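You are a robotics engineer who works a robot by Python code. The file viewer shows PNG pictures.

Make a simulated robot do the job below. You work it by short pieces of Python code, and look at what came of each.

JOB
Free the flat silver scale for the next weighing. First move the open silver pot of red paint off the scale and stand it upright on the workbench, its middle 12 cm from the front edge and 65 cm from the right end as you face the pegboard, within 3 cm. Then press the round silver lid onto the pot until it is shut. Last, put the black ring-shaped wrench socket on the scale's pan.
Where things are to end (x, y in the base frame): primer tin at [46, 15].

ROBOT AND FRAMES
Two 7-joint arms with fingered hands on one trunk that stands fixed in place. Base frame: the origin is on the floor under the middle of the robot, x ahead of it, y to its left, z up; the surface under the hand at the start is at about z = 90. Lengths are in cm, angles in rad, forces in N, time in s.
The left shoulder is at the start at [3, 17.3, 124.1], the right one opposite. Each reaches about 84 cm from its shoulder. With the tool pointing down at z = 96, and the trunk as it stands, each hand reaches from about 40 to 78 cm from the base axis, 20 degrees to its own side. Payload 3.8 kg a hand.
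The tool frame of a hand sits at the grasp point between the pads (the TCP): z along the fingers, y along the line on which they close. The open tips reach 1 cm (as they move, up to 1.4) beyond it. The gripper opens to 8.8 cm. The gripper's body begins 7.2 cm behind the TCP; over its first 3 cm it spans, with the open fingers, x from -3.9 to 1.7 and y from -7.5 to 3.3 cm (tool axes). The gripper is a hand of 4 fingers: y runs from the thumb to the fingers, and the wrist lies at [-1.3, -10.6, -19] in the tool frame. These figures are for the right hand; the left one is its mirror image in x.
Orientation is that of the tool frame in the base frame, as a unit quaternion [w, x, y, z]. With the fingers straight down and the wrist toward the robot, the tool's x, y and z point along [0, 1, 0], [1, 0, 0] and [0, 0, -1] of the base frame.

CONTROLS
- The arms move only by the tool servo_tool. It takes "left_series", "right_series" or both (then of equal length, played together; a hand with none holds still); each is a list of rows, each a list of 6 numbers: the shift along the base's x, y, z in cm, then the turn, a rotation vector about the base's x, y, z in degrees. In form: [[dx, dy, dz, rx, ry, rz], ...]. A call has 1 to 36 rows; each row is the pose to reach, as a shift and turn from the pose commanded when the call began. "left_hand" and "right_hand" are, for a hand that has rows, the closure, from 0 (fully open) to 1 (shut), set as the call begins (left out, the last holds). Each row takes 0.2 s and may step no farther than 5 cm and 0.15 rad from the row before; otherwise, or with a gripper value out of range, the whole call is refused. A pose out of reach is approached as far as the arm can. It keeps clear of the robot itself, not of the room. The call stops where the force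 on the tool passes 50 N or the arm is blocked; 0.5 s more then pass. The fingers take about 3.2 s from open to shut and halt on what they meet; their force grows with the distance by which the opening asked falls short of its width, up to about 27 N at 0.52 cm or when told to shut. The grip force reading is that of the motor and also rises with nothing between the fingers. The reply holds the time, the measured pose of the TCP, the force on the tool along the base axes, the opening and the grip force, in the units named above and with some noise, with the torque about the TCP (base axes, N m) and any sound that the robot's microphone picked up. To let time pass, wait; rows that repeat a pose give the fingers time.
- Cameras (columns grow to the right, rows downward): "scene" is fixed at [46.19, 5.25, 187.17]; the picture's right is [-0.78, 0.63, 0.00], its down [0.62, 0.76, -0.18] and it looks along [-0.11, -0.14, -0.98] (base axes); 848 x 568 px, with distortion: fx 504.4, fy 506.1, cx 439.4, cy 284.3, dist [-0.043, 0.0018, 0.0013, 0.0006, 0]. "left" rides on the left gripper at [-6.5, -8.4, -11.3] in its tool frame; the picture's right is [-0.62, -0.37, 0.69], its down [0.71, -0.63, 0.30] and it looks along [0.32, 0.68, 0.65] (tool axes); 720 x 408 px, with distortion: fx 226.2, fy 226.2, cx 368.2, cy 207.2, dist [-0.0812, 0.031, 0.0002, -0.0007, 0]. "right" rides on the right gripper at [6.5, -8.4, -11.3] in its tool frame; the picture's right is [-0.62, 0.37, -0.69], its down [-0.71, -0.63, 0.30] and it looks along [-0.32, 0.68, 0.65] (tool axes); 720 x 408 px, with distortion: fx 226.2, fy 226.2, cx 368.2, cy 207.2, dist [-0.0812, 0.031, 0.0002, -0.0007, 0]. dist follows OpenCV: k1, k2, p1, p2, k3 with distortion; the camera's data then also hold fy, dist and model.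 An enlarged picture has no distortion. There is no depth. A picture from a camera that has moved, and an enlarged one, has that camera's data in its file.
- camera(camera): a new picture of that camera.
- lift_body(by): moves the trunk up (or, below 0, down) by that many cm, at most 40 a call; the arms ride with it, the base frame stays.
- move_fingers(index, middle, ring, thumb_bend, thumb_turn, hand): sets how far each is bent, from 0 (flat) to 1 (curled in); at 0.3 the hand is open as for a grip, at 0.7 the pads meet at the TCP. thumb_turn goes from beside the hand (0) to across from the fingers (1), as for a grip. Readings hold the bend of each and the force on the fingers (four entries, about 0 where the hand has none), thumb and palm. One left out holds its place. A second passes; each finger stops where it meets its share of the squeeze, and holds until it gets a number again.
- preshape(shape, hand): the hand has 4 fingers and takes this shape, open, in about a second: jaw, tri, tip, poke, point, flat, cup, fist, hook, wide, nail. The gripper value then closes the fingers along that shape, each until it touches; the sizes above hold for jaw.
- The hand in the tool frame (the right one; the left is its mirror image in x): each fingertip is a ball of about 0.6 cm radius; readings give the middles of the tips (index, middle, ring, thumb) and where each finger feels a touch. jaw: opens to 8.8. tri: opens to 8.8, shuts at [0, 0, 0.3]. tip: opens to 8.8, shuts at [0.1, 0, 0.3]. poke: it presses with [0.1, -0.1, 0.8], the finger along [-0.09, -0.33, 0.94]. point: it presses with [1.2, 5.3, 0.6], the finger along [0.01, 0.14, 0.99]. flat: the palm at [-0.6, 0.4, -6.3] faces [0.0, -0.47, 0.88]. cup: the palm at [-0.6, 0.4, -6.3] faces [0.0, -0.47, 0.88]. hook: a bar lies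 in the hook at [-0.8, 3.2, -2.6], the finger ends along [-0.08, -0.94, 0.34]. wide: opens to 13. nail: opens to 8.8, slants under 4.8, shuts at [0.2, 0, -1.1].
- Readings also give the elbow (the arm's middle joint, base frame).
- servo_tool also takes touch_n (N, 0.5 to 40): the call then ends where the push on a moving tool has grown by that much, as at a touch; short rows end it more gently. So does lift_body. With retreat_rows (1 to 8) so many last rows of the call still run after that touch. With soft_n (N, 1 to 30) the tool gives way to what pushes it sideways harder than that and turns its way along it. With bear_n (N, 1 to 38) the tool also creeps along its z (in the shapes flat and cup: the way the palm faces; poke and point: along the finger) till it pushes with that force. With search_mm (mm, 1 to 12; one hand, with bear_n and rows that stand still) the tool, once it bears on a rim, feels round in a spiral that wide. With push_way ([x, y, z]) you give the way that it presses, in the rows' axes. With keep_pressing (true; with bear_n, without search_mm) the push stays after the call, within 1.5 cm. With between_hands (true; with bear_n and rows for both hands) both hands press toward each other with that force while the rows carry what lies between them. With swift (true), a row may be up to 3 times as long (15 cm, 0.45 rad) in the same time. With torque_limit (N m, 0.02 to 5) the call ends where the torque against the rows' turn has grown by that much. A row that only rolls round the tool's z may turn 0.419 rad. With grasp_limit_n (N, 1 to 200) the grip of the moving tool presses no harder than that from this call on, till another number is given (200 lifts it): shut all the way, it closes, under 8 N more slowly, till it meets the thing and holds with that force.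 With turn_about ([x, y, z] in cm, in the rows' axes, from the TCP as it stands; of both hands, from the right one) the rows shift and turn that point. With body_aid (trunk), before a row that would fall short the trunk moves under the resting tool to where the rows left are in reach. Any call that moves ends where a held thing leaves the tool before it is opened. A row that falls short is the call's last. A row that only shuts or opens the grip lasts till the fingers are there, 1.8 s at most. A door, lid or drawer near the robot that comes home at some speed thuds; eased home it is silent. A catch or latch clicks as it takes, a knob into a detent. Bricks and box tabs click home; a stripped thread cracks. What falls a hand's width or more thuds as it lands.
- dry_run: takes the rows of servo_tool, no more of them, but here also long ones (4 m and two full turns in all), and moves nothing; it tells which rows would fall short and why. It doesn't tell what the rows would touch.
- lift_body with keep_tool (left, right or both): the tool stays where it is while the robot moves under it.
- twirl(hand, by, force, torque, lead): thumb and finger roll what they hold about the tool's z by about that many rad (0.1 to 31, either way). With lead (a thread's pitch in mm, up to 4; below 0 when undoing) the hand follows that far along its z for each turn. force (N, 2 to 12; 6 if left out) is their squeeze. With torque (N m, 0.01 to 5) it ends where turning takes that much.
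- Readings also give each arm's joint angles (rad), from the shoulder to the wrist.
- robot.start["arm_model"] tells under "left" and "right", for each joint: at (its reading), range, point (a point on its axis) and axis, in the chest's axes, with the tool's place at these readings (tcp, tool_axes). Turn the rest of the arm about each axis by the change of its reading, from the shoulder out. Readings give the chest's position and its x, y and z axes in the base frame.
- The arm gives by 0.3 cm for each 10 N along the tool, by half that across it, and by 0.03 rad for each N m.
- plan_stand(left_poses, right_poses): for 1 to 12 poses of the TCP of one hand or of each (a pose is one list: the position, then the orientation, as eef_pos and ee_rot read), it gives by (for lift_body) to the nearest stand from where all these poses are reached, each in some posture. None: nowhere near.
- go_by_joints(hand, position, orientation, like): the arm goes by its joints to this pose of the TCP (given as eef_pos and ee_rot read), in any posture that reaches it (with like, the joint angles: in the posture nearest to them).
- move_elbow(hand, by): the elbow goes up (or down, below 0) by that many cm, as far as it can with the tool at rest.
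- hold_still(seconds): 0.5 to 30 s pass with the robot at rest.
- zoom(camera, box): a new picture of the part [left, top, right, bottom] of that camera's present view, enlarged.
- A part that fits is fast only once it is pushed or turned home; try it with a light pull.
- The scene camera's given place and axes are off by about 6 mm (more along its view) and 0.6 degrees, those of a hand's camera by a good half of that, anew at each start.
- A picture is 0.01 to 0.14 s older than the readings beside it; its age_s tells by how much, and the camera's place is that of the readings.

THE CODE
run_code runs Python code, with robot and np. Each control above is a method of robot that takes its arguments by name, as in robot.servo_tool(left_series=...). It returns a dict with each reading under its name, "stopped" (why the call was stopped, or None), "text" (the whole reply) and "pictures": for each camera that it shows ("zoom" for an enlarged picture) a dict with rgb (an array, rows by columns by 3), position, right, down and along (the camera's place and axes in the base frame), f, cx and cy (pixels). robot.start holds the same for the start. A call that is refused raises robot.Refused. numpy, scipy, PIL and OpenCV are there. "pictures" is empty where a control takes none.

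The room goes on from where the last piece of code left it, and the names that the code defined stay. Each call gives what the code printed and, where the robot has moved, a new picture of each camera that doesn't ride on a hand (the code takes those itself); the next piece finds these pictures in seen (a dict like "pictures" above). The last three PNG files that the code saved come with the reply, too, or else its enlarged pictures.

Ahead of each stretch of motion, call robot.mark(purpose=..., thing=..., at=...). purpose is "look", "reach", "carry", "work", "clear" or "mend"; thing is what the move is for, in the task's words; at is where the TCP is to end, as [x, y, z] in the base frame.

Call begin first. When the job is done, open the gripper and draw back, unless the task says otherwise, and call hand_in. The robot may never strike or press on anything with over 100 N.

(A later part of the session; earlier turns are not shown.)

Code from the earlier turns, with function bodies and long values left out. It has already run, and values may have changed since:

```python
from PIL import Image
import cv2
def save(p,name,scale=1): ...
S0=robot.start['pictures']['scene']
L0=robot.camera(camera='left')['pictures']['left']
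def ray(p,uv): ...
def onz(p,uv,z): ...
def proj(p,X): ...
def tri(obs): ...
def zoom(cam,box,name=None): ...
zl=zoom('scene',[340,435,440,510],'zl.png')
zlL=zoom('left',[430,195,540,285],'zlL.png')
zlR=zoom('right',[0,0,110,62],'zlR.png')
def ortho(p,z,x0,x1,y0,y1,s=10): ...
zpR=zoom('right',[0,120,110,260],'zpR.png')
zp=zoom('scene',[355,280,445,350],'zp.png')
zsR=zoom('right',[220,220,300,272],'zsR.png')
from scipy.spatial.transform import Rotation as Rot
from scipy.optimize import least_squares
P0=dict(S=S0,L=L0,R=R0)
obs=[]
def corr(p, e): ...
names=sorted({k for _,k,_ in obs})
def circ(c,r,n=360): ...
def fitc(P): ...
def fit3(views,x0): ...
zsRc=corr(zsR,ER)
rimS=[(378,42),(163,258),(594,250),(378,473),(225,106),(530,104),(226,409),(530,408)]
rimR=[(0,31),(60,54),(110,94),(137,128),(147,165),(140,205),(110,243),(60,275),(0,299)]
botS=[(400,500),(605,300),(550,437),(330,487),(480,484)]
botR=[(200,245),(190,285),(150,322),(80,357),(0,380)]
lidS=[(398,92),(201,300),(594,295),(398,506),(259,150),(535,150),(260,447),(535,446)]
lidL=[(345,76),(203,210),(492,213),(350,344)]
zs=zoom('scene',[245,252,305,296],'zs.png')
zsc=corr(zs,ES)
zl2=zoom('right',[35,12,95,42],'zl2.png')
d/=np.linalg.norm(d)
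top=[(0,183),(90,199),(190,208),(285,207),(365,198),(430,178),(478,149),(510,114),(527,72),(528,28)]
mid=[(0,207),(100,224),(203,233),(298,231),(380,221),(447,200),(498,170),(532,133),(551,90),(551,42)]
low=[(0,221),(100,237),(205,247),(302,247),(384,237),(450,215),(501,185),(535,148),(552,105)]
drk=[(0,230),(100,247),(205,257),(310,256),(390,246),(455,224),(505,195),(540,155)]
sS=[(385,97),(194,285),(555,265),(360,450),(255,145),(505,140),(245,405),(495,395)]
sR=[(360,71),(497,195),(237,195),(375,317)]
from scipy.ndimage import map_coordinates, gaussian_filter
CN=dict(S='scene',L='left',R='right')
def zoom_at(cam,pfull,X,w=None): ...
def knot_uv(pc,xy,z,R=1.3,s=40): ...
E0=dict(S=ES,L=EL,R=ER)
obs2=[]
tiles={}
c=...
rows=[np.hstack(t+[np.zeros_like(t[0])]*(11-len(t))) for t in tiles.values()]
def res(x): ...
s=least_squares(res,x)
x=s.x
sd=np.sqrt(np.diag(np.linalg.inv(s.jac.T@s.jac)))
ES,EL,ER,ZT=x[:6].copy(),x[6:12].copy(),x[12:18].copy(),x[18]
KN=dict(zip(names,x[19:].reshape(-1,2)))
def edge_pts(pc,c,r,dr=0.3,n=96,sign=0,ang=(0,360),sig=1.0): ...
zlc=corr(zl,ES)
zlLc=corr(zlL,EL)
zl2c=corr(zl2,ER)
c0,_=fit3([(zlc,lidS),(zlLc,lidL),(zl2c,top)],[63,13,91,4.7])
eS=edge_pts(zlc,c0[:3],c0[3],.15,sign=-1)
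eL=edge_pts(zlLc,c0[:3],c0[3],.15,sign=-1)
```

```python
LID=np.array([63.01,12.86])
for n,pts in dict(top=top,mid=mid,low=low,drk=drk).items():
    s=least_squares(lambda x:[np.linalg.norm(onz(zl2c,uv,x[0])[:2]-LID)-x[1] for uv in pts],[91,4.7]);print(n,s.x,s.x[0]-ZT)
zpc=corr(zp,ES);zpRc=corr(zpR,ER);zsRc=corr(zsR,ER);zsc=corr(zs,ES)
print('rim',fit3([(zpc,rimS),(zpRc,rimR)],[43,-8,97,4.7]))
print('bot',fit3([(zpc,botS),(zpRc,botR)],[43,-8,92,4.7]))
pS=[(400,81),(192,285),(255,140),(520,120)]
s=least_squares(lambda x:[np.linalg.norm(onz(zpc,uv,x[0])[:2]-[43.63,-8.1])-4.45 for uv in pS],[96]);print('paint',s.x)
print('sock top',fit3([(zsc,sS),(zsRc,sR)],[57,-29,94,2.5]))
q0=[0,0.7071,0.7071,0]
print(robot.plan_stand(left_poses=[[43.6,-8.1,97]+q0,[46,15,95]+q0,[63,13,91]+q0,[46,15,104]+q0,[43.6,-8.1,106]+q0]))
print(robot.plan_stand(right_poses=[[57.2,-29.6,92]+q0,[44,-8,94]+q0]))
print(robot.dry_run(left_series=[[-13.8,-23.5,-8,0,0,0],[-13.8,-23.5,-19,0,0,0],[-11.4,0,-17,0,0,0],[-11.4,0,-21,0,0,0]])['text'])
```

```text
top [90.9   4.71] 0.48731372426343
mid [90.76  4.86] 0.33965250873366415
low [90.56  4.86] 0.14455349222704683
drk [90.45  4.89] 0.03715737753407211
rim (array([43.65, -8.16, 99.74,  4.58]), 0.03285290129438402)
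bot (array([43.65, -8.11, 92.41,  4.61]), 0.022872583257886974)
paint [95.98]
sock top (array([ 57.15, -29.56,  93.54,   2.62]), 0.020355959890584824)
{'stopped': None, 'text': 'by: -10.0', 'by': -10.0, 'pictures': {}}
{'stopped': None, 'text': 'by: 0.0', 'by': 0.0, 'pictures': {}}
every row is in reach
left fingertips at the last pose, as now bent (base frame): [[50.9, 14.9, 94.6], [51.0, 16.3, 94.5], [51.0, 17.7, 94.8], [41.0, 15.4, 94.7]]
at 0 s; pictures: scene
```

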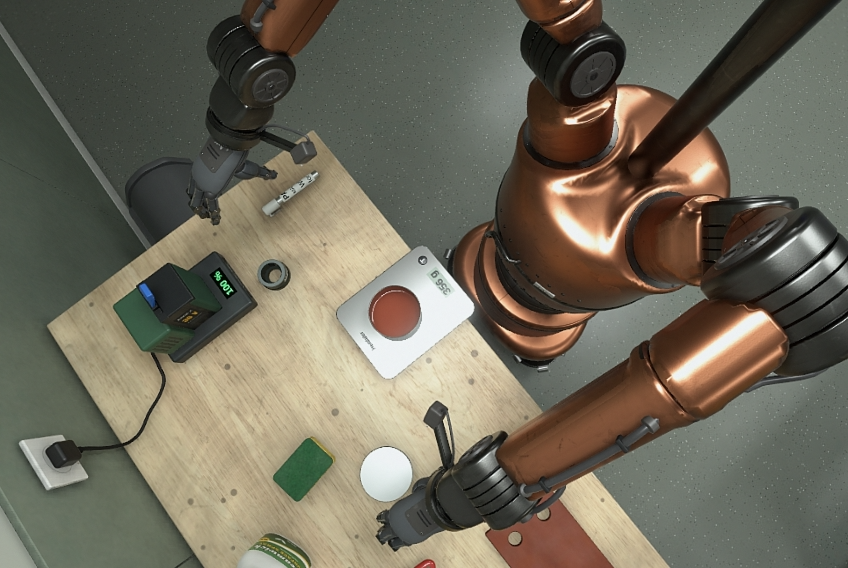

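```python
R_DOWN=Rot.from_matrix(np.array([[0,1,0],[1,0,0],[0,0,-1]],float).T)
def Q(r): q=r.as_quat(); return [q[3],*q[:3]]
def RQ(q): return Rot.from_quat([*q[1:],q[0]])
def yawR(a): return Rot.from_euler('z',a,degrees=True)*R_DOWN
st=robot.start
CMD={h:[np.array(st[h+'_eef_pos'],float),RQ(st[h+'_ee_rot'])] for h in ('left','right')}
def row(h,p,r): return [*map(float,np.array(p)-CMD[h][0]),*map(float,np.degrees((r*CMD[h][1].inv()).as_rotvec()))]
for y in (0,-20):
    rows=[row('left',p,yawR(a)) for p,a in [([43.6,-8.5,106],y),([43.6,-8.5,98],y),([43.6,-8.5,101],y),([46,14.6,100],0),([46,14.6,96],0),([46,14.6,103],0),([63,12.5,100],0),([63,12.5,90.8],0)]]
    print(robot.dry_run(left_series=rows)['text'])
print(robot.dry_run(right_series=[row('right',p,yawR(a)) for p,a in [([57,-29,100],0),([57,-29,92],0),([44,-8,98],20),([44,-8,94],20)]])['text'])
# side view of the hand on the tool plane x=0
def toolplane(p,pos,R,xx=0,s=40):
    ys=np.arange(-9,9,1/s);zs_=np.arange(-11,2,1/s);Y,Z=np.meshgrid(ys,zs_)
    P=R.apply(np.stack([np.full(Y.size,xx),Y.ravel(),Z.ravel()],1))+pos
    uv=proj(p,P).astype(np.float32)-.5
    im=cv2.remap(p['rgb'],uv[:,0].reshape(Y.shape),uv[:,1].reshape(Y.shape),cv2.INTER_CUBIC)
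    im=(255*(im/255.)**.6).astype(np.uint8)
    for k in range(-9,9): cv2.line(im,((k+9)*s,0),((k+9)*s,im.shape[0]),(255,0,0) if k%5==0 else (0,160,255),1)
    for k in range(-11,2): cv2.line(im,(0,(k+11)*s),(im.shape[1],(k+11)*s),(255,0,0) if k%5==0 else (0,160,255),1)
    return im
Image.fromarray(toolplane(corr(L0,EL),*CMD['left'])).save('tp.png')
```

```text
every row is in reach
left fingertips at the last pose, as now bent (base frame): [[67.8, 12.0, 90.7], [67.9, 13.4, 90.6], [67.9, 14.8, 90.9], [57.9, 12.6, 90.8]]
every row is in reach
left fingertips at the last pose, as now bent (base frame): [[67.8, 12.0, 90.7], [67.9, 13.4, 90.6], [67.9, 14.8, 90.9], [57.9, 12.6, 90.8]]
every row is in reach
right fingertips at the last pose, as now bent (base frame): [[48.4, -5.8, 93.8], [49.0, -7.0, 93.7], [49.4, -8.4, 94.0], [39.3, -9.6, 93.9]]
at 0 s; pictures: scene, tp.png
```

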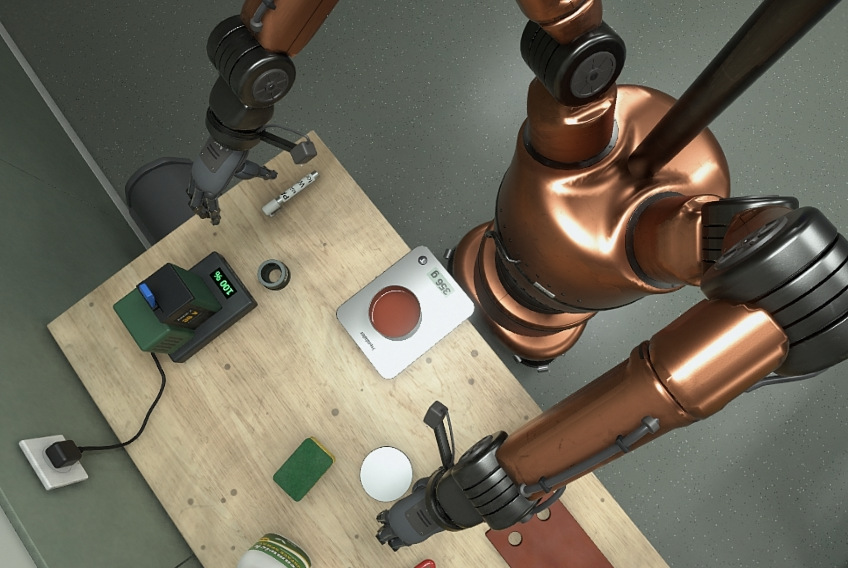

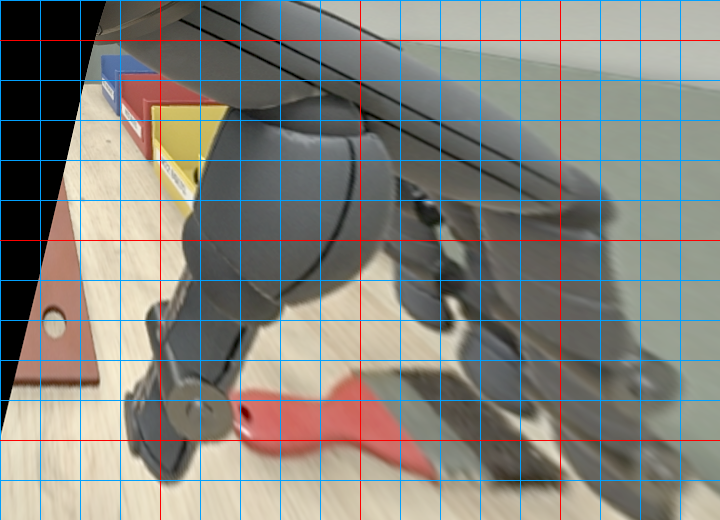

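```python
from scipy.interpolate import BSpline
from scipy.spatial.transform import Slerp
LAST=robot.start
def show(r,h):
    print('t',r['time_s'],'stopped',r['stopped'])
    for k in ('eef_pos','ee_rot','ft_force','moment','width','grasp_force','bend','finger forces','fingertips','joint angles'):
        print(' ',k,np.round(np.array(r[h+'_'+k],float),3).tolist())
    base=set(robot.start.keys())
    for k in r:
        if k not in base: print('  +',k,r[k])
    print('  chest',r.get('chest position'))
def path(h,pts,R1=None,n=None,v=14,rspan=(0,1)):
    p0,R0=CMD[h];P=np.array([p0]+[np.array(p,float) for p in pts]);k=min(len(P)-1,2)
    kn_=np.r_[[0]*k,np.linspace(0,1,len(P)-k+1),[1]*k]
    C=BSpline(kn_,P,k)(np.linspace(0,1,400));L=np.r_[0,np.cumsum(np.linalg.norm(np.diff(C,axis=0),axis=1))]
    n=n or int(max(3,np.ceil(L[-1]/v/0.2)+2))
    t=np.arange(1,n+1)/n;s=t*t*(3-2*t)
    R1=R0 if R1 is None else R1
    sl=Slerp([0,1],Rot.concatenate([R0,R1]))
    return [(np.array([np.interp(a*L[-1],L,C[:,i]) for i in range(3)]),sl(np.clip((a-rspan[0])/(rspan[1]-rspan[0]),0,1))) for a in s]
def play(h,poses,hand=None,quiet=False,**kw):
    global LAST
    a={h+'_series':[row(h,p,r) for p,r in poses]}
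    if hand is not None: a[h+'_hand']=hand
    r=robot.servo_tool(**a,**kw);LAST=r
    if r['stopped'] or 'bear_n' in kw: CMD[h]=[np.array(r[h+'_eef_pos'],float),poses[-1][1]]
    else: CMD[h]=[np.array(poses[-1][0],float),poses[-1][1]]
    if not quiet: show(r,h)
    return r
POT=np.array([43.65,-8.13])
Rp=yawR(-15)
def tcp_for(c,z,R,off): 
    p=np.array([c[0],c[1],z])-R.apply([off[0],off[1],0]);return p
g=tcp_for(POT,98.0,Rp,(0.45,0))
robot.mark(purpose='reach',thing='open silver pot of red paint',at=[float(a) for a in g])
r=robot.preshape(shape='wide',hand='left');show(r,'left')
r=play('left',path('left',[g+[0,0,13],g+[0,0,6]],Rp))
print(r['pictures'].keys())
L1=robot.camera(camera='left')['pictures']['left'];save(L1,'L1.png',2)
```

```text
t 0.9 stopped None
  eef_pos [57.43, 15.36, 115.73]
  ee_rot [-0.001, 0.707, 0.708, 0.0]
  ft_force [0.0, 0.1, -0.5]
  moment [-0.01, 0.01, -0.02]
  width 12.78
  grasp_force 0.1
  bend [0.13, 0.17, 0.14, 0.0, 1.0]
  finger forces [0.0, 0.0, 0.1, 0.1, 0.0, 0.0]
  fingertips [[-0.52, 7.04, -1.13], [0.92, 6.79, -0.9], [2.27, 7.07, -1.23], [-0.02, -7.08, -1.16]]
  joint angles [-0.583, 0.606, -0.66, 1.758, -0.01, 0.243, 0.026]
  chest [0.07, -0.02, 123.96]
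t 4.2 stopped None
  eef_pos [43.51, -8.68, 104.03]
  ee_rot [0.0, 0.794, 0.608, 0.0]
  ft_force [0.0, 0.8, 0.2]
  moment [0.01, 0.05, 0.02]
  width 12.91
  grasp_force 0.1
  bend [0.12, 0.15, 0.12, 0.0, 1.0]
  finger forces [0.0, 0.0, 0.1, 0.0, 0.1, 0.0]
  fingertips [[-0.47, 7.1, -1.17], [0.87, 7.12, -1.05], [2.35, 7.06, -1.41], [-0.01, -7.11, -1.22]]
  joint angles [-1.126, 0.962, -0.646, 2.079, 0.134, -0.154, 0.302]
  + left joints allow a turn about the tool's z of [3.84, -0.524]
  chest [0.07, -0.02, 123.96]
dict_keys([])
at 4 s; pictures: scene, L1.png
```

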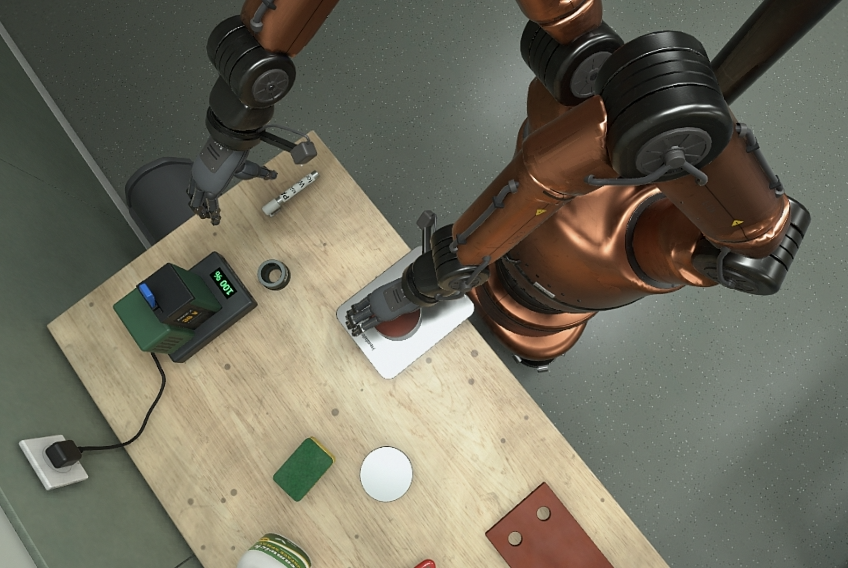

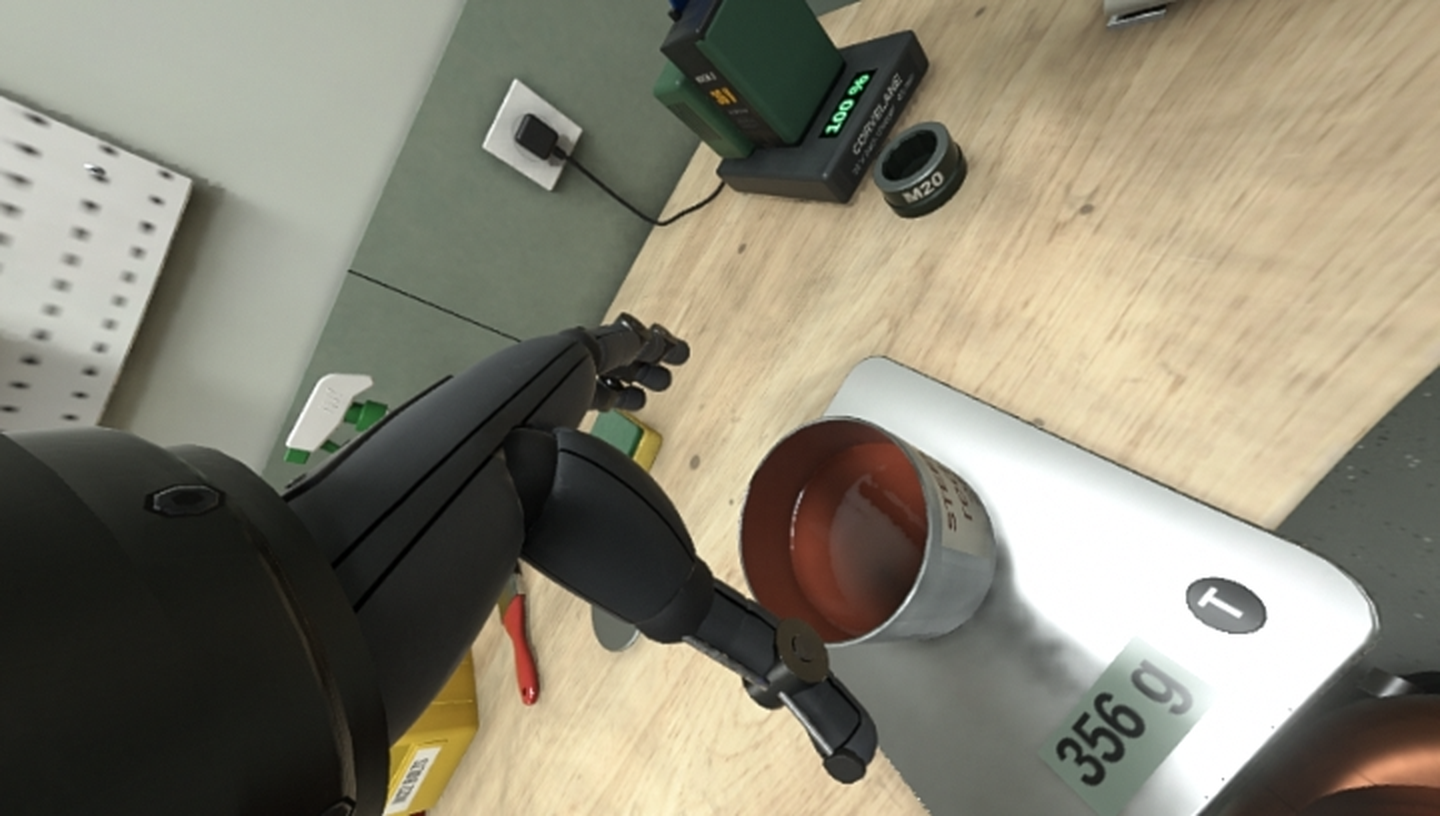

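```python
def add_knots(cam,c,pfull,keys):
    E=dict(S=ES,L=EL,R=ER)[c];tl=[];out=[]
    for k in keys:
        z=zoom_at(cam,corr(pfull,E),[*KN[k],ZT])
        uv,a,o=knot_uv(corr(z,E),KN[k],ZT)
        out.append((c,k,z,uv));tl.append(o[:100,:100])
        print(c,k,round(a,2),onz(corr(z,E),uv+.5,ZT)[:2]-KN[k])
    Image.fromarray(np.hstack(tl).astype(np.uint8)).save('kn.png');return out
new=add_knots('left','L',L1,'ABJK')
zp1=zoom('left',[355,195,515,335],'zp1.png')
zl4=zoom('left',[270,290,350,335],'zl4.png')
```

```text
L A 1.42 [ 0.16 -0.  ]
L B 1.02 [ 0.18 -0.02]
L J 0.47 [ 0.16 -0.04]
L K 0.34 [ 0.15 -0.  ]
at 4 s; pictures: kn.png, zp1.png, zl4.png
```

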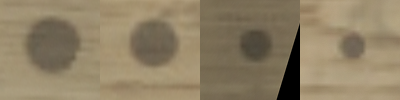

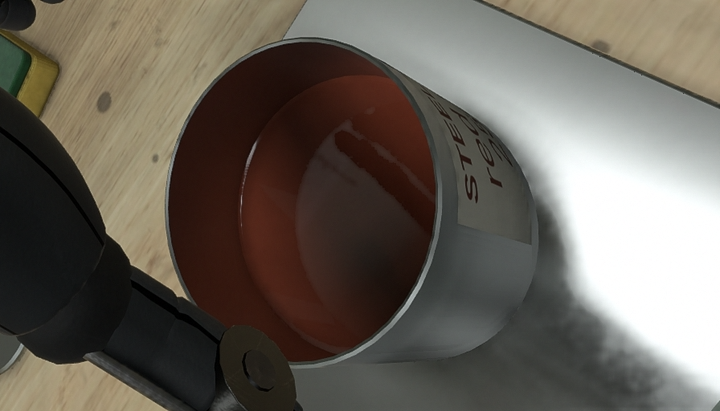

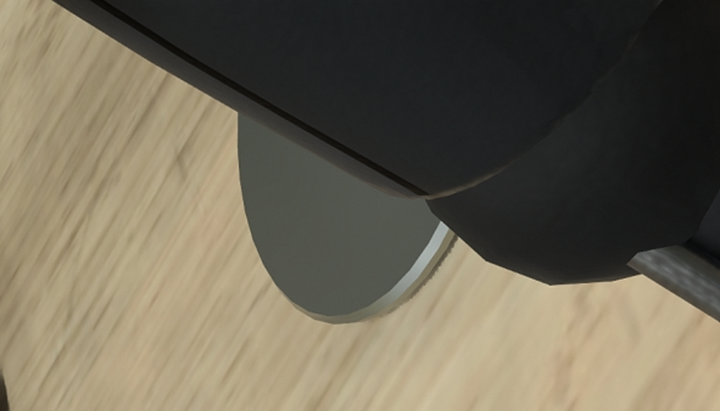

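```python
obs2+=new
def rerun():
    global x,ES,EL,ER,ZT,KN
    keys=[];gid=[]
    for c,k,z,uv in obs2:
        j=[i for i,(cc,pp) in enumerate(keys) if cc==c and np.linalg.norm(pp-z['position'])<0.5]
        if not j: keys.append((c,z['position']));j=[len(keys)-1]
        gid.append(j[0])
    n0=19+2*len(names)
    def f(x):
        E=dict(S=x[0:6],L=x[6:12],R=x[12:18]);zt=x[18];pts=x[19:n0].reshape(-1,2);N=x[n0:].reshape(-1,6)
        r=[]
        for (c,k,z,uv),j in zip(obs2,gid): r+=list((onz(corr(z,E[c]+N[j]),uv+.5,zt)[:2]-pts[names.index(k)])/0.015)
        r+=list(E['S']/[.35,.35,.6,.35,.35,.35])+list(E['L']/.22)+list(E['R']/.22)+[(zt-90)/.5]+list((N/[.03,.03,.03,.04,.04,.04]).ravel())
        c1=onz(corr(S0,E['S']),(314,130.5),zt)
        r+=[(c1[0]-34)/.5,(c1[1]+50)/.5]
        return np.array(r)
    s=least_squares(f,np.r_[x[:n0],np.zeros(6*len(keys))]);x=s.x
    sd=np.sqrt(np.diag(np.linalg.inv(s.jac.T@s.jac)))
    print(x[:6],x[6:12],x[12:18],x[18],s.cost,len(s.fun)); print('sd',sd[:21])
    ES,EL,ER,ZT=x[:6].copy(),x[6:12].copy(),x[12:18].copy(),x[18]
    KN=dict(zip(names,x[19:n0].reshape(-1,2)))
rerun()
rimL=[(305,38),(166,215),(443,205),(320,366),(200,95),(385,63),(420,292),(375,342),(180,280)]
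print(fit3([(corr(zp,ES),rimS),(corr(zpR,ER),rimR),(corr(zp1,EL),rimL)],[43,-8,97,4.7]))
print(fit3([(corr(zl,ES),eS),(corr(zlL,EL),eL),(corr(zl2,ER),top*5)],c0))
```

```text
[ 0.42 -0.41  0.59  0.24  0.51 -0.25] [-0.28 -0.11 -0.11 -0.05 -0.04 -0.51] [-0.    0.12  0.47 -0.08  0.13  0.14] 90.50606078134078 13.822401561366455 113
sd [0.21 0.18 0.2  0.1  0.13 0.11 0.14 0.13 0.14 0.08 0.06 0.07 0.15 0.14
 0.14 0.08 0.09 0.08 0.16 0.16 0.15]
(array([43.65, -8.23, 99.81,  4.58]), 0.03768611667938754)
(array([62.95, 12.78, 90.98,  4.7 ]), 0.02433339606227344)
at 4 s; pictures: none, as the robot has not moved
```

```python
POT=np.array([43.65,-8.22])
g=tcp_for(POT,98.2,Rp,(0.45,0))
robot.mark(purpose='reach',thing='open silver pot of red paint',at=[float(a) for a in g])
r=play('left',path('left',[g],n=5),hand=0.1)
if not r['stopped'] and np.linalg.norm(r['left_ft_force'])<4:
    r=play('left',[(g,Rp)],hand=1,grasp_limit_n=15)
print(r['text'])
L2=robot.camera(camera='left')['pictures']['left'];save(L2,'L2.png',2)
zp2=zoom('left',[300,160,500,340],'zp2.png')
```

```text
t 5.6 stopped None
  eef_pos [43.37, -8.58, 98.21]
  ee_rot [0.0, 0.794, 0.608, 0.0]
  ft_force [0.3, 0.4, 0.3]
  moment [0.01, 0.0, 0.01]
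  width 11.72
  grasp_force 0.0
  bend [0.19, 0.2, 0.18, 0.0, 1.0]
  finger forces [0.0, 0.1, 0.0, 0.1, 0.0, 0.1]
  fingertips [[-0.53, 6.37, -0.71], [0.94, 6.45, -0.42], [2.32, 6.44, -0.89], [-0.01, -6.4, -0.67]]
  joint angles [-1.04, 1.103, -0.572, 2.053, 0.147, -0.286, 0.323]
  + left joints allow a turn about the tool's z of [0.873, -0.524]
  chest [0.07, -0.02, 123.96]
t 7.6 stopped None
  eef_pos [43.35, -8.6, 98.26]
  ee_rot [0.002, 0.794, 0.608, 0.0]
  ft_force [0.1, 0.7, 2.0]
  moment [-0.06, -0.01, -0.05]
  width 8.34
  grasp_force 15.2
  bend [0.31, 0.3, 0.33, 0.35, 0.97]
  finger forces [7.3, 5.2, 3.6, 0.0, 16.7, 0.0]
  fingertips [[-0.44, 4.97, 0.11], [1.0, 5.0, 0.29], [2.39, 4.66, 0.09], [0.04, -5.02, 0.17]]
  joint angles [-1.04, 1.103, -0.572, 2.054, 0.145, -0.288, 0.321]
  + left_mean force [0.02, 0.13, 0.96]
  + left_touch [[-0.47, 4.54, -0.96], [0.92, 4.56, 0.29], [2.28, 4.4, 0.0], [0.04, -4.39, -1.03]]
  + right_mean force [0.05, -0.01, -0.01]
  + left joints allow a turn about the tool's z of [0.873, -0.524]
  chest [0.04, -0.02, 123.96]
time_s: 7.6
left_eef_pos: [43.35, -8.6, 98.26]
left_ee_rot: [0.002, 0.794, 0.608, 0.0]
left_ft_force: [0.1, 0.7, 2.0]
left_mean force: [0.02, 0.13, 0.96]
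left_moment: [-0.06, -0.01, -0.05]
left_width: 8.34
left_grasp_force: 15.2
left_shape: wide
left_bend: [0.31, 0.3, 0.33, 0.35, 0.97]
left_finger forces: [7.3, 5.2, 3.6, 0.0, 16.7, 0.0]
left_fingertips: [[-0.44, 4.97, 0.11], [1.0, 5.0, 0.29], [2.39, 4.66, 0.09], [0.04, -5.02, 0.17]]
left_touch: [[-0.47, 4.54, -0.96], [0.92, 4.56, 0.29], [2.28, 4.4, 0.0], [0.04, -4.39, -1.03]]
left_joint angles: [-1.04, 1.103, -0.572, 2.054, 0.145, -0.288, 0.321]
left_elbow: [20.06, -2.08, 143.84]
right_eef_pos: [50.83, -30.68, 120.14]
right_ee_rot: [-0.001, 0.707, 0.707, 0.0]
right_ft_force: [0.0, -1.2, -0.6]
right_mean force: [0.05, -0.01, -0.01]
right_moment: [-0.01, -0.02, -0.04]
right_width: 8.74
right_grasp_force: 0.1
right_shape: jaw
right_bend: [0.3, 0.3, 0.3, 0.3, 0.97]
right_finger forces: [0.0, 0.0, 0.0, 0.1, 0.0, 0.0]
right_fingertips: [[0.46, 4.87, 0.21], [-0.93, 4.96, 0.26], [-2.29, 5.08, -0.03], [0.01, -4.99, 0.05]]
right_joint angles: [0.246, 0.222, 0.024, 1.866, -0.396, 0.368, -0.021]
right_elbow: [13.51, -30.0, 151.95]
left joints allow a turn about the tool's z of: [0.873, -0.524]
trunk travel left (down, up): [-24.8, 34.2]
chest position: [0.04, -0.02, 123.96]
chest axes: [[1.0, 0.0, 0.0], [0.0, 1.0, 0.0001], [0.0, -0.0001, 1.0]]
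at 8 s; pictures: scene, L2.png, zp2.png
```

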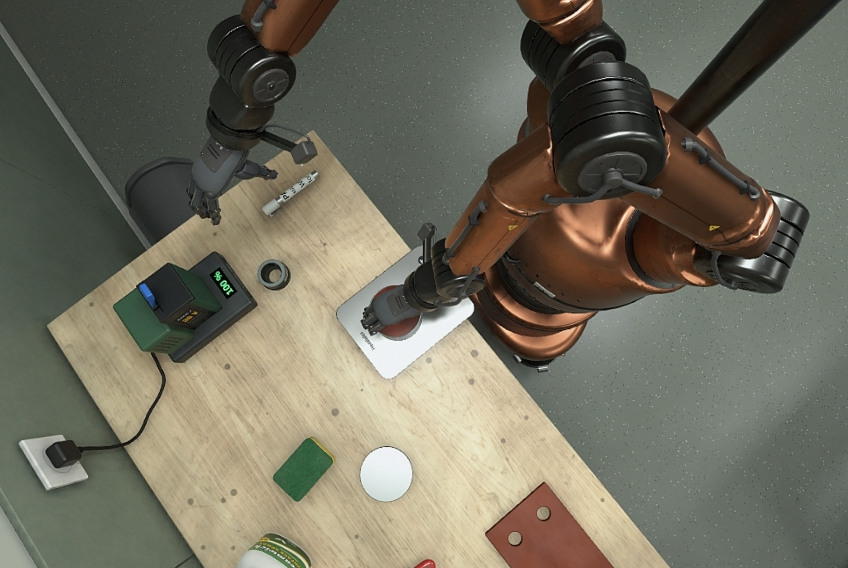

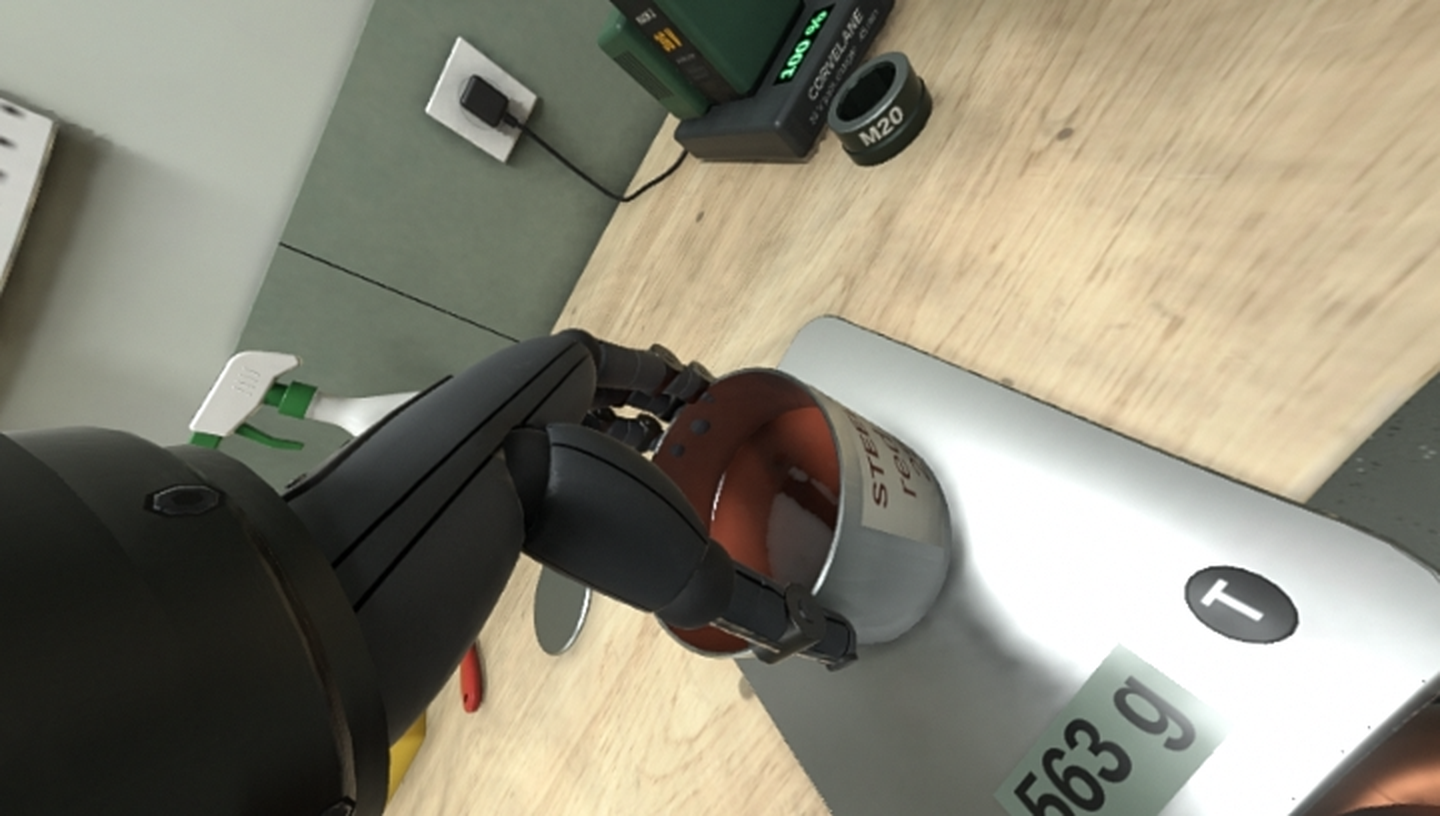

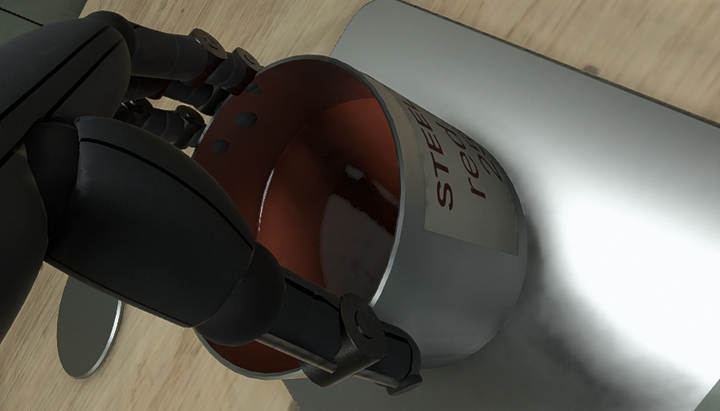

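```python
zl5=zoom('left',[250,278,330,332],'zl5.png')
zs5=zoom('left',[395,20,495,90])
obs2+=add_knots('left','L',L2,'BK')
R0_=yawR(0)
t=tcp_for([46,15],96.25,R0_,(0.45,0))
robot.mark(purpose='carry',thing='open silver pot of red paint',at=[float(a) for a in t])
r=play('left',path('left',[g+[0,0,3],g+[0.5,5,3],[t[0],t[1]-5,101],t+[0,0,4],t+[0,0,0.9]],R0_,n=18,rspan=(0.1,0.9)))
L3=robot.camera(camera='left')['pictures']['left'];save(L3,'L3.png',2)
zp3=zoom('left',[300,160,500,340],'zp3.png')
```

```text
L B 1.02 [0.09 0.07]
L K 0.33 [-0.01  0.04]
t 11.7 stopped None
  eef_pos [45.91, 14.59, 97.29]
  ee_rot [0.001, 0.707, 0.708, 0.001]
  ft_force [-0.6, 0.0, -3.1]
  moment [-0.01, 0.03, 0.0]
  width 8.95
  grasp_force 14.8
  bend [0.32, 0.31, 0.33, 0.27, 0.97]
  finger forces [6.2, 5.5, 5.2, 0.0, 14.1, 0.0]
  fingertips [[-0.55, 4.89, 0.06], [0.92, 4.88, 0.35], [2.28, 4.75, 0.14], [-0.02, -5.12, 0.18]]
  joint angles [-0.534, 0.901, -0.649, 2.248, -0.134, -0.513, 0.272]
  + left_touch [[-0.4, 4.55, -0.58], [0.95, 4.51, 0.37], [2.19, 4.3, 0.01], [-0.01, -4.4, -0.76]]
  + left joints allow a turn about the tool's z of [5.934, -3.665]
  chest [0.09, -0.01, 123.96]
at 12 s; pictures: scene, kn.png, L3.png, zp3.png
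```

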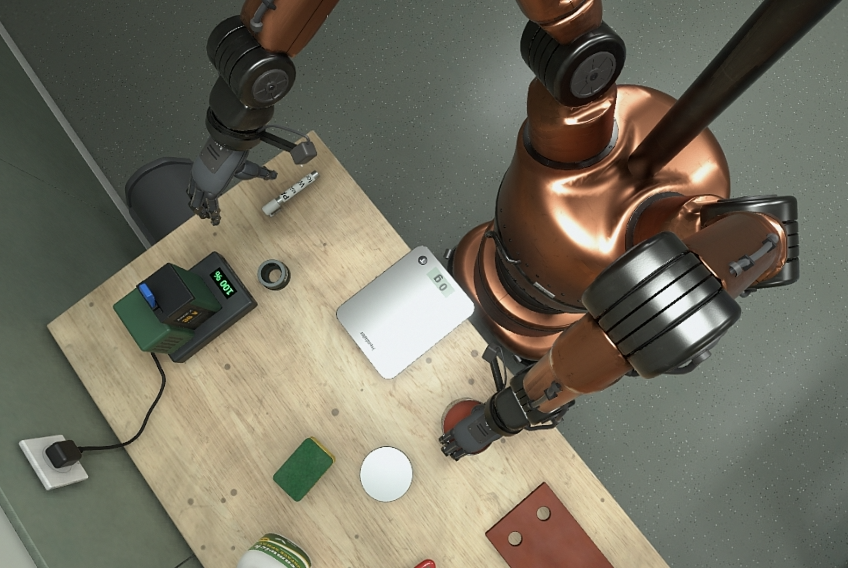

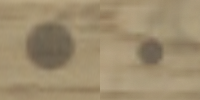

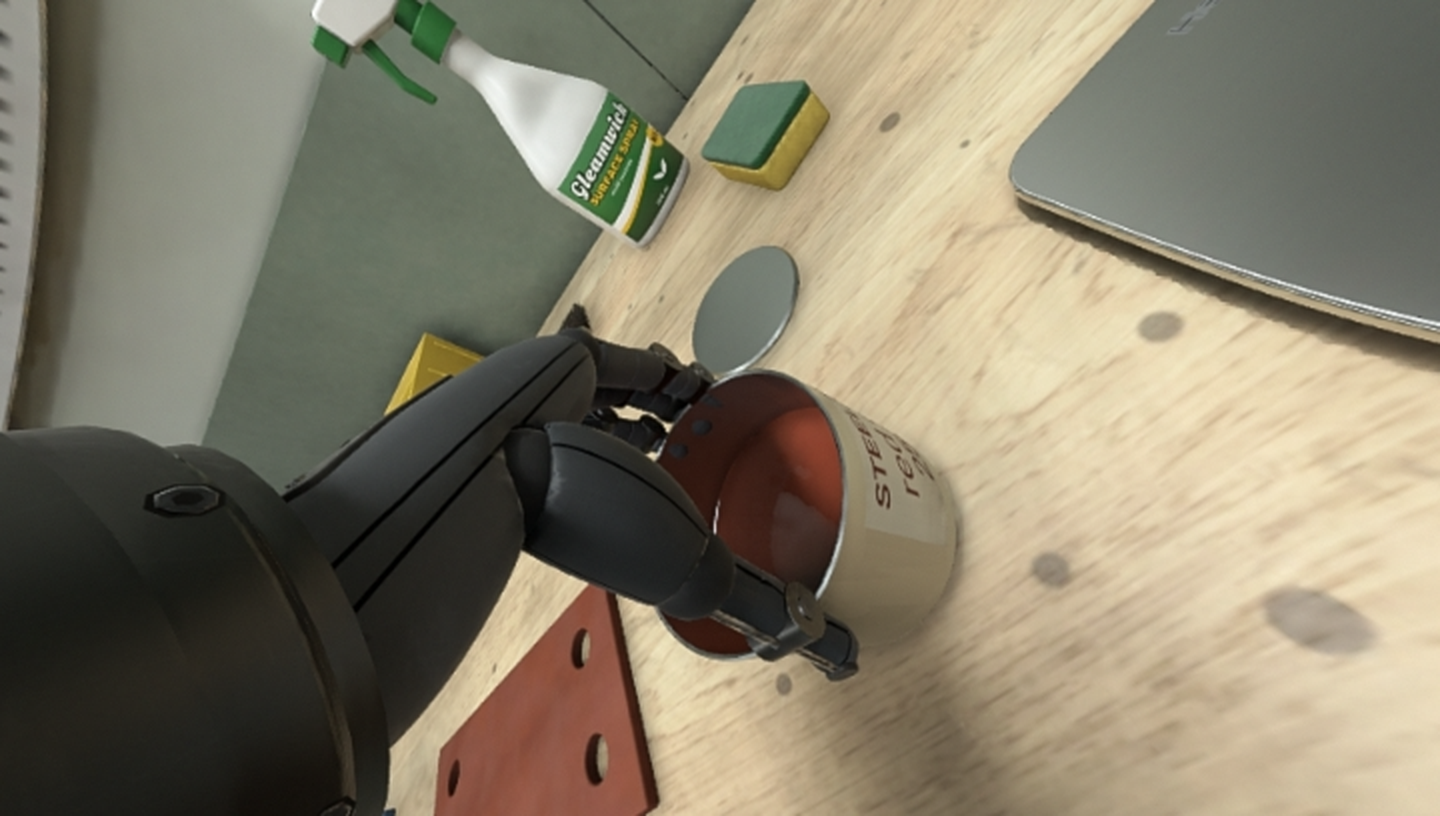

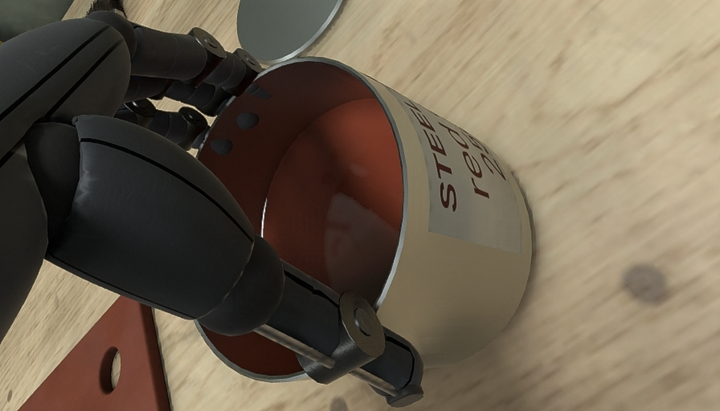

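```python
obs2+=add_knots('left','L',L3,'AIH')
p=CMD['left'][0].copy()
r=play('left',[(p+[0,0,-d],R0_) for d in (0.35,0.65,0.85,1.0,1.15,1.3,1.45,1.6)],touch_n=3.5)
L4=robot.camera(camera='left')['pictures']['left']
zp4=zoom('left',[300,160,500,340],'zp4.png')
zl6=zoom('left',[335,115,415,190],'zl6.png')
```

```text
L A 1.42 [ 0.09 -0.13]
L I 0.17 [ 0.06 -0.14]
L H 0.37 [ 0.19 -0.02]
t 12.9 stopped stopped in row 4 (left hand): the force on the tool changed by as much as was asked; the commanded pose now lies on the row's line, as far along as the tool got
  eef_pos [45.94, 14.49, 96.64]
  ee_rot [-0.001, 0.707, 0.708, 0.001]
  ft_force [-0.4, -0.5, -2.7]
  moment [0.01, 0.03, 0.03]
  width 8.98
  grasp_force 14.9
  bend [0.32, 0.31, 0.33, 0.27, 0.97]
  finger forces [5.9, 5.6, 5.1, 0.0, 14.3, 0.0]
  fingertips [[-0.49, 4.92, 0.27], [1.04, 4.87, 0.43], [2.28, 4.75, 0.14], [-0.02, -5.12, 0.18]]
  joint angles [-0.522, 0.918, -0.642, 2.241, -0.133, -0.524, 0.274]
  + left_touch [[-0.5, 4.49, -0.81], [0.97, 4.5, 0.36], [2.22, 4.4, 0.08], [0.02, -4.38, -0.81]]
  + left joints allow a turn about the tool's z of [5.934, -3.665]
  + stopped in row 4 (left hand) the force on the tool changed by as much as was asked; the commanded pose now lies on the row's line, as far along as the tool got
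  chest [0.08, -0.02, 123.95]
at 13 s; pictures: scene, kn.png, zp4.png, zl6.png
```

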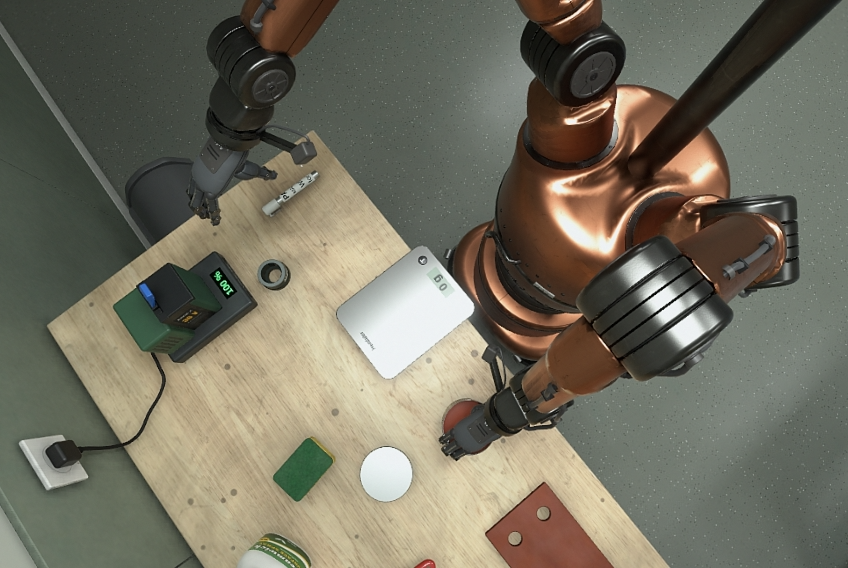

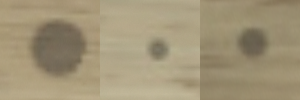

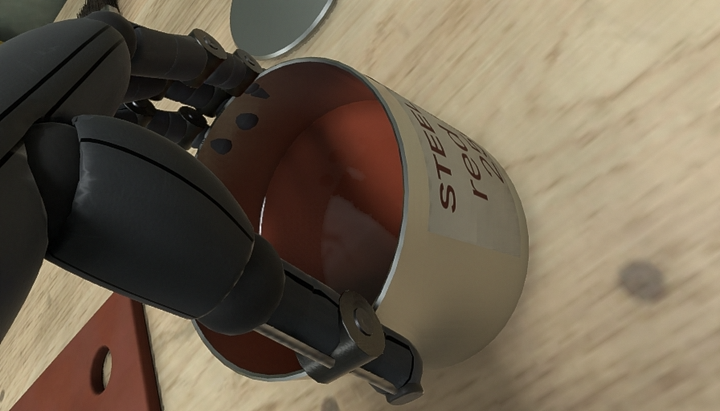

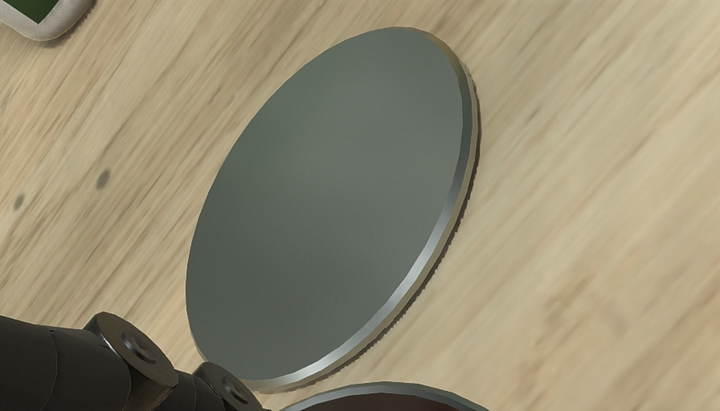

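```python
rerun()
def fit_r(views,x0,r):
    s=least_squares(lambda x:[np.linalg.norm(onz(p,uv,x[2])[:2]-x[:2])-r for p,pts in views for uv in pts],x0,loss='soft_l1',f_scale=0.03);return s.x,float(np.std(s.fun))
print(fit3([(corr(zp,ES),rimS),(corr(zpR,ER),rimR),(corr(zp1,EL),rimL)],[43,-8,97,4.7]))
print('bot',fit3([(corr(zp,ES),botS),(corr(zpR,ER),botR)],[43,-8,92,4.7]))
z4=corr(zp4,EL)
rim4=[(312,58),(409,185),(270,381),(372,88),(393,268),(195,330),(265,69)]
print('rim now',fit_r([(z4,rim4)],[46,15,98],4.6))
print('bot now',fit_r([(z4,[(528,255),(510,315),(470,355),(432,367),(517,198)])],[46,15,90],4.6))
im=zp4['rgb'].copy()
cc=fit_r([(z4,rim4)],[46,15,98],4.6)[0]
for zz,col in ((cc[2],(0,255,0)),(ZT,(255,0,0))):
    for uv in proj(z4,circ([cc[0],cc[1],zz],4.6,120)): cv2.circle(im,(int(uv[0]),int(uv[1])),1,col,-1)
Image.fromarray(im).resize((1440,822)).save('ov.png')
```

```text
[ 0.3  -0.33  0.72  0.27  0.58 -0.27] [-0.34 -0.12 -0.07 -0.07  0.01 -0.5 ] [-0.04  0.06  0.48 -0.07  0.09  0.13] 90.60280040319924 19.459034258775112 135
sd [0.2  0.18 0.19 0.1  0.12 0.1  0.13 0.12 0.13 0.08 0.05 0.06 0.15 0.13
 0.14 0.08 0.09 0.08 0.15 0.15 0.14]
(array([43.67, -8.2 , 99.86,  4.56]), 0.03951999646581122)
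bot (array([43.7 , -8.13, 92.53,  4.57]), 0.022546003931899847)
rim now (array([45.95, 15.23, 98.07]), 0.03554803572891529)
bot now (array([46.13, 15.4 , 89.84]), 0.0107895085209204)
at 13 s; pictures: ov.png
```

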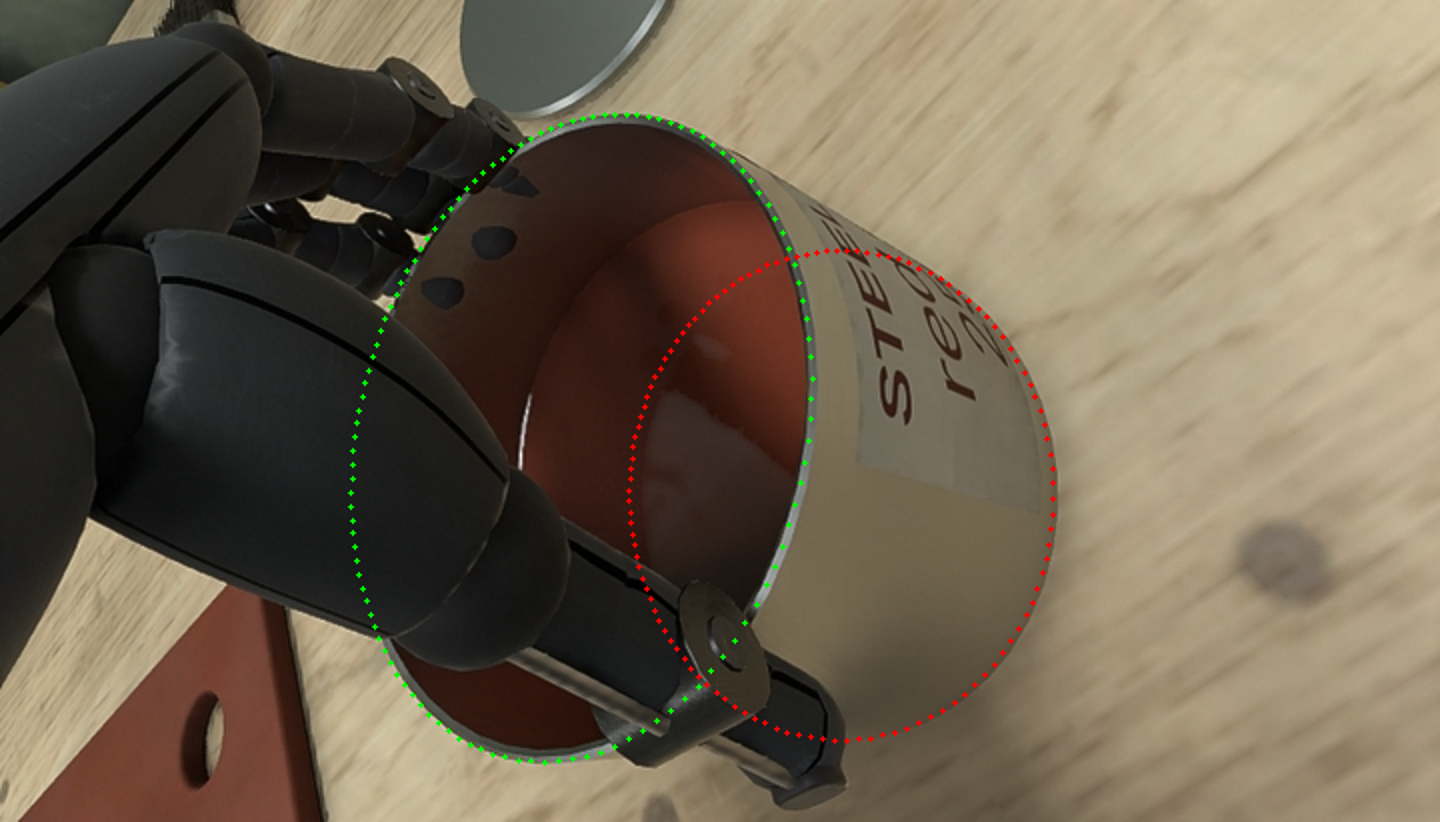

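```python
CMD['left'][0][:2]=t[:2];CMD['left'][0][2]=96.6
p=CMD['left'][0].copy()
robot.mark(purpose='clear',thing='open silver pot of red paint',at=[float(p[0]),float(p[1]),101.0])
r=play('left',[(p+[0,0,-0.1],R0_)]*3,hand=0.17)
zp5=zoom('left',[300,160,500,380],'zp5.png')
```

```text
t 14.0 stopped None
  eef_pos [46.04, 14.58, 96.51]
  ee_rot [0.001, 0.707, 0.708, 0.001]
  ft_force [0.7, 0.6, 0.2]
  moment [0.01, 0.02, 0.0]
  width 10.24
  grasp_force 0.0
  bend [0.24, 0.23, 0.23, 0.0, 0.9]
  finger forces [0.1, 0.0, 0.0, 0.1, 0.2, 0.0]
  fingertips [[-0.46, 5.83, -0.41], [1.02, 6.06, -0.22], [2.34, 5.99, -0.57], [0.13, -6.02, -0.38]]
  joint angles [-0.52, 0.923, -0.641, 2.241, -0.131, -0.532, 0.274]
  + left_mean force [0.02, 0.04, -0.07]
  + right_mean force [0.02, -0.17, -0.04]
  + left joints allow a turn about the tool's z of [5.934, -3.665]
  chest [0.08, -0.02, 123.96]
at 14 s; pictures: scene, zp5.png
```

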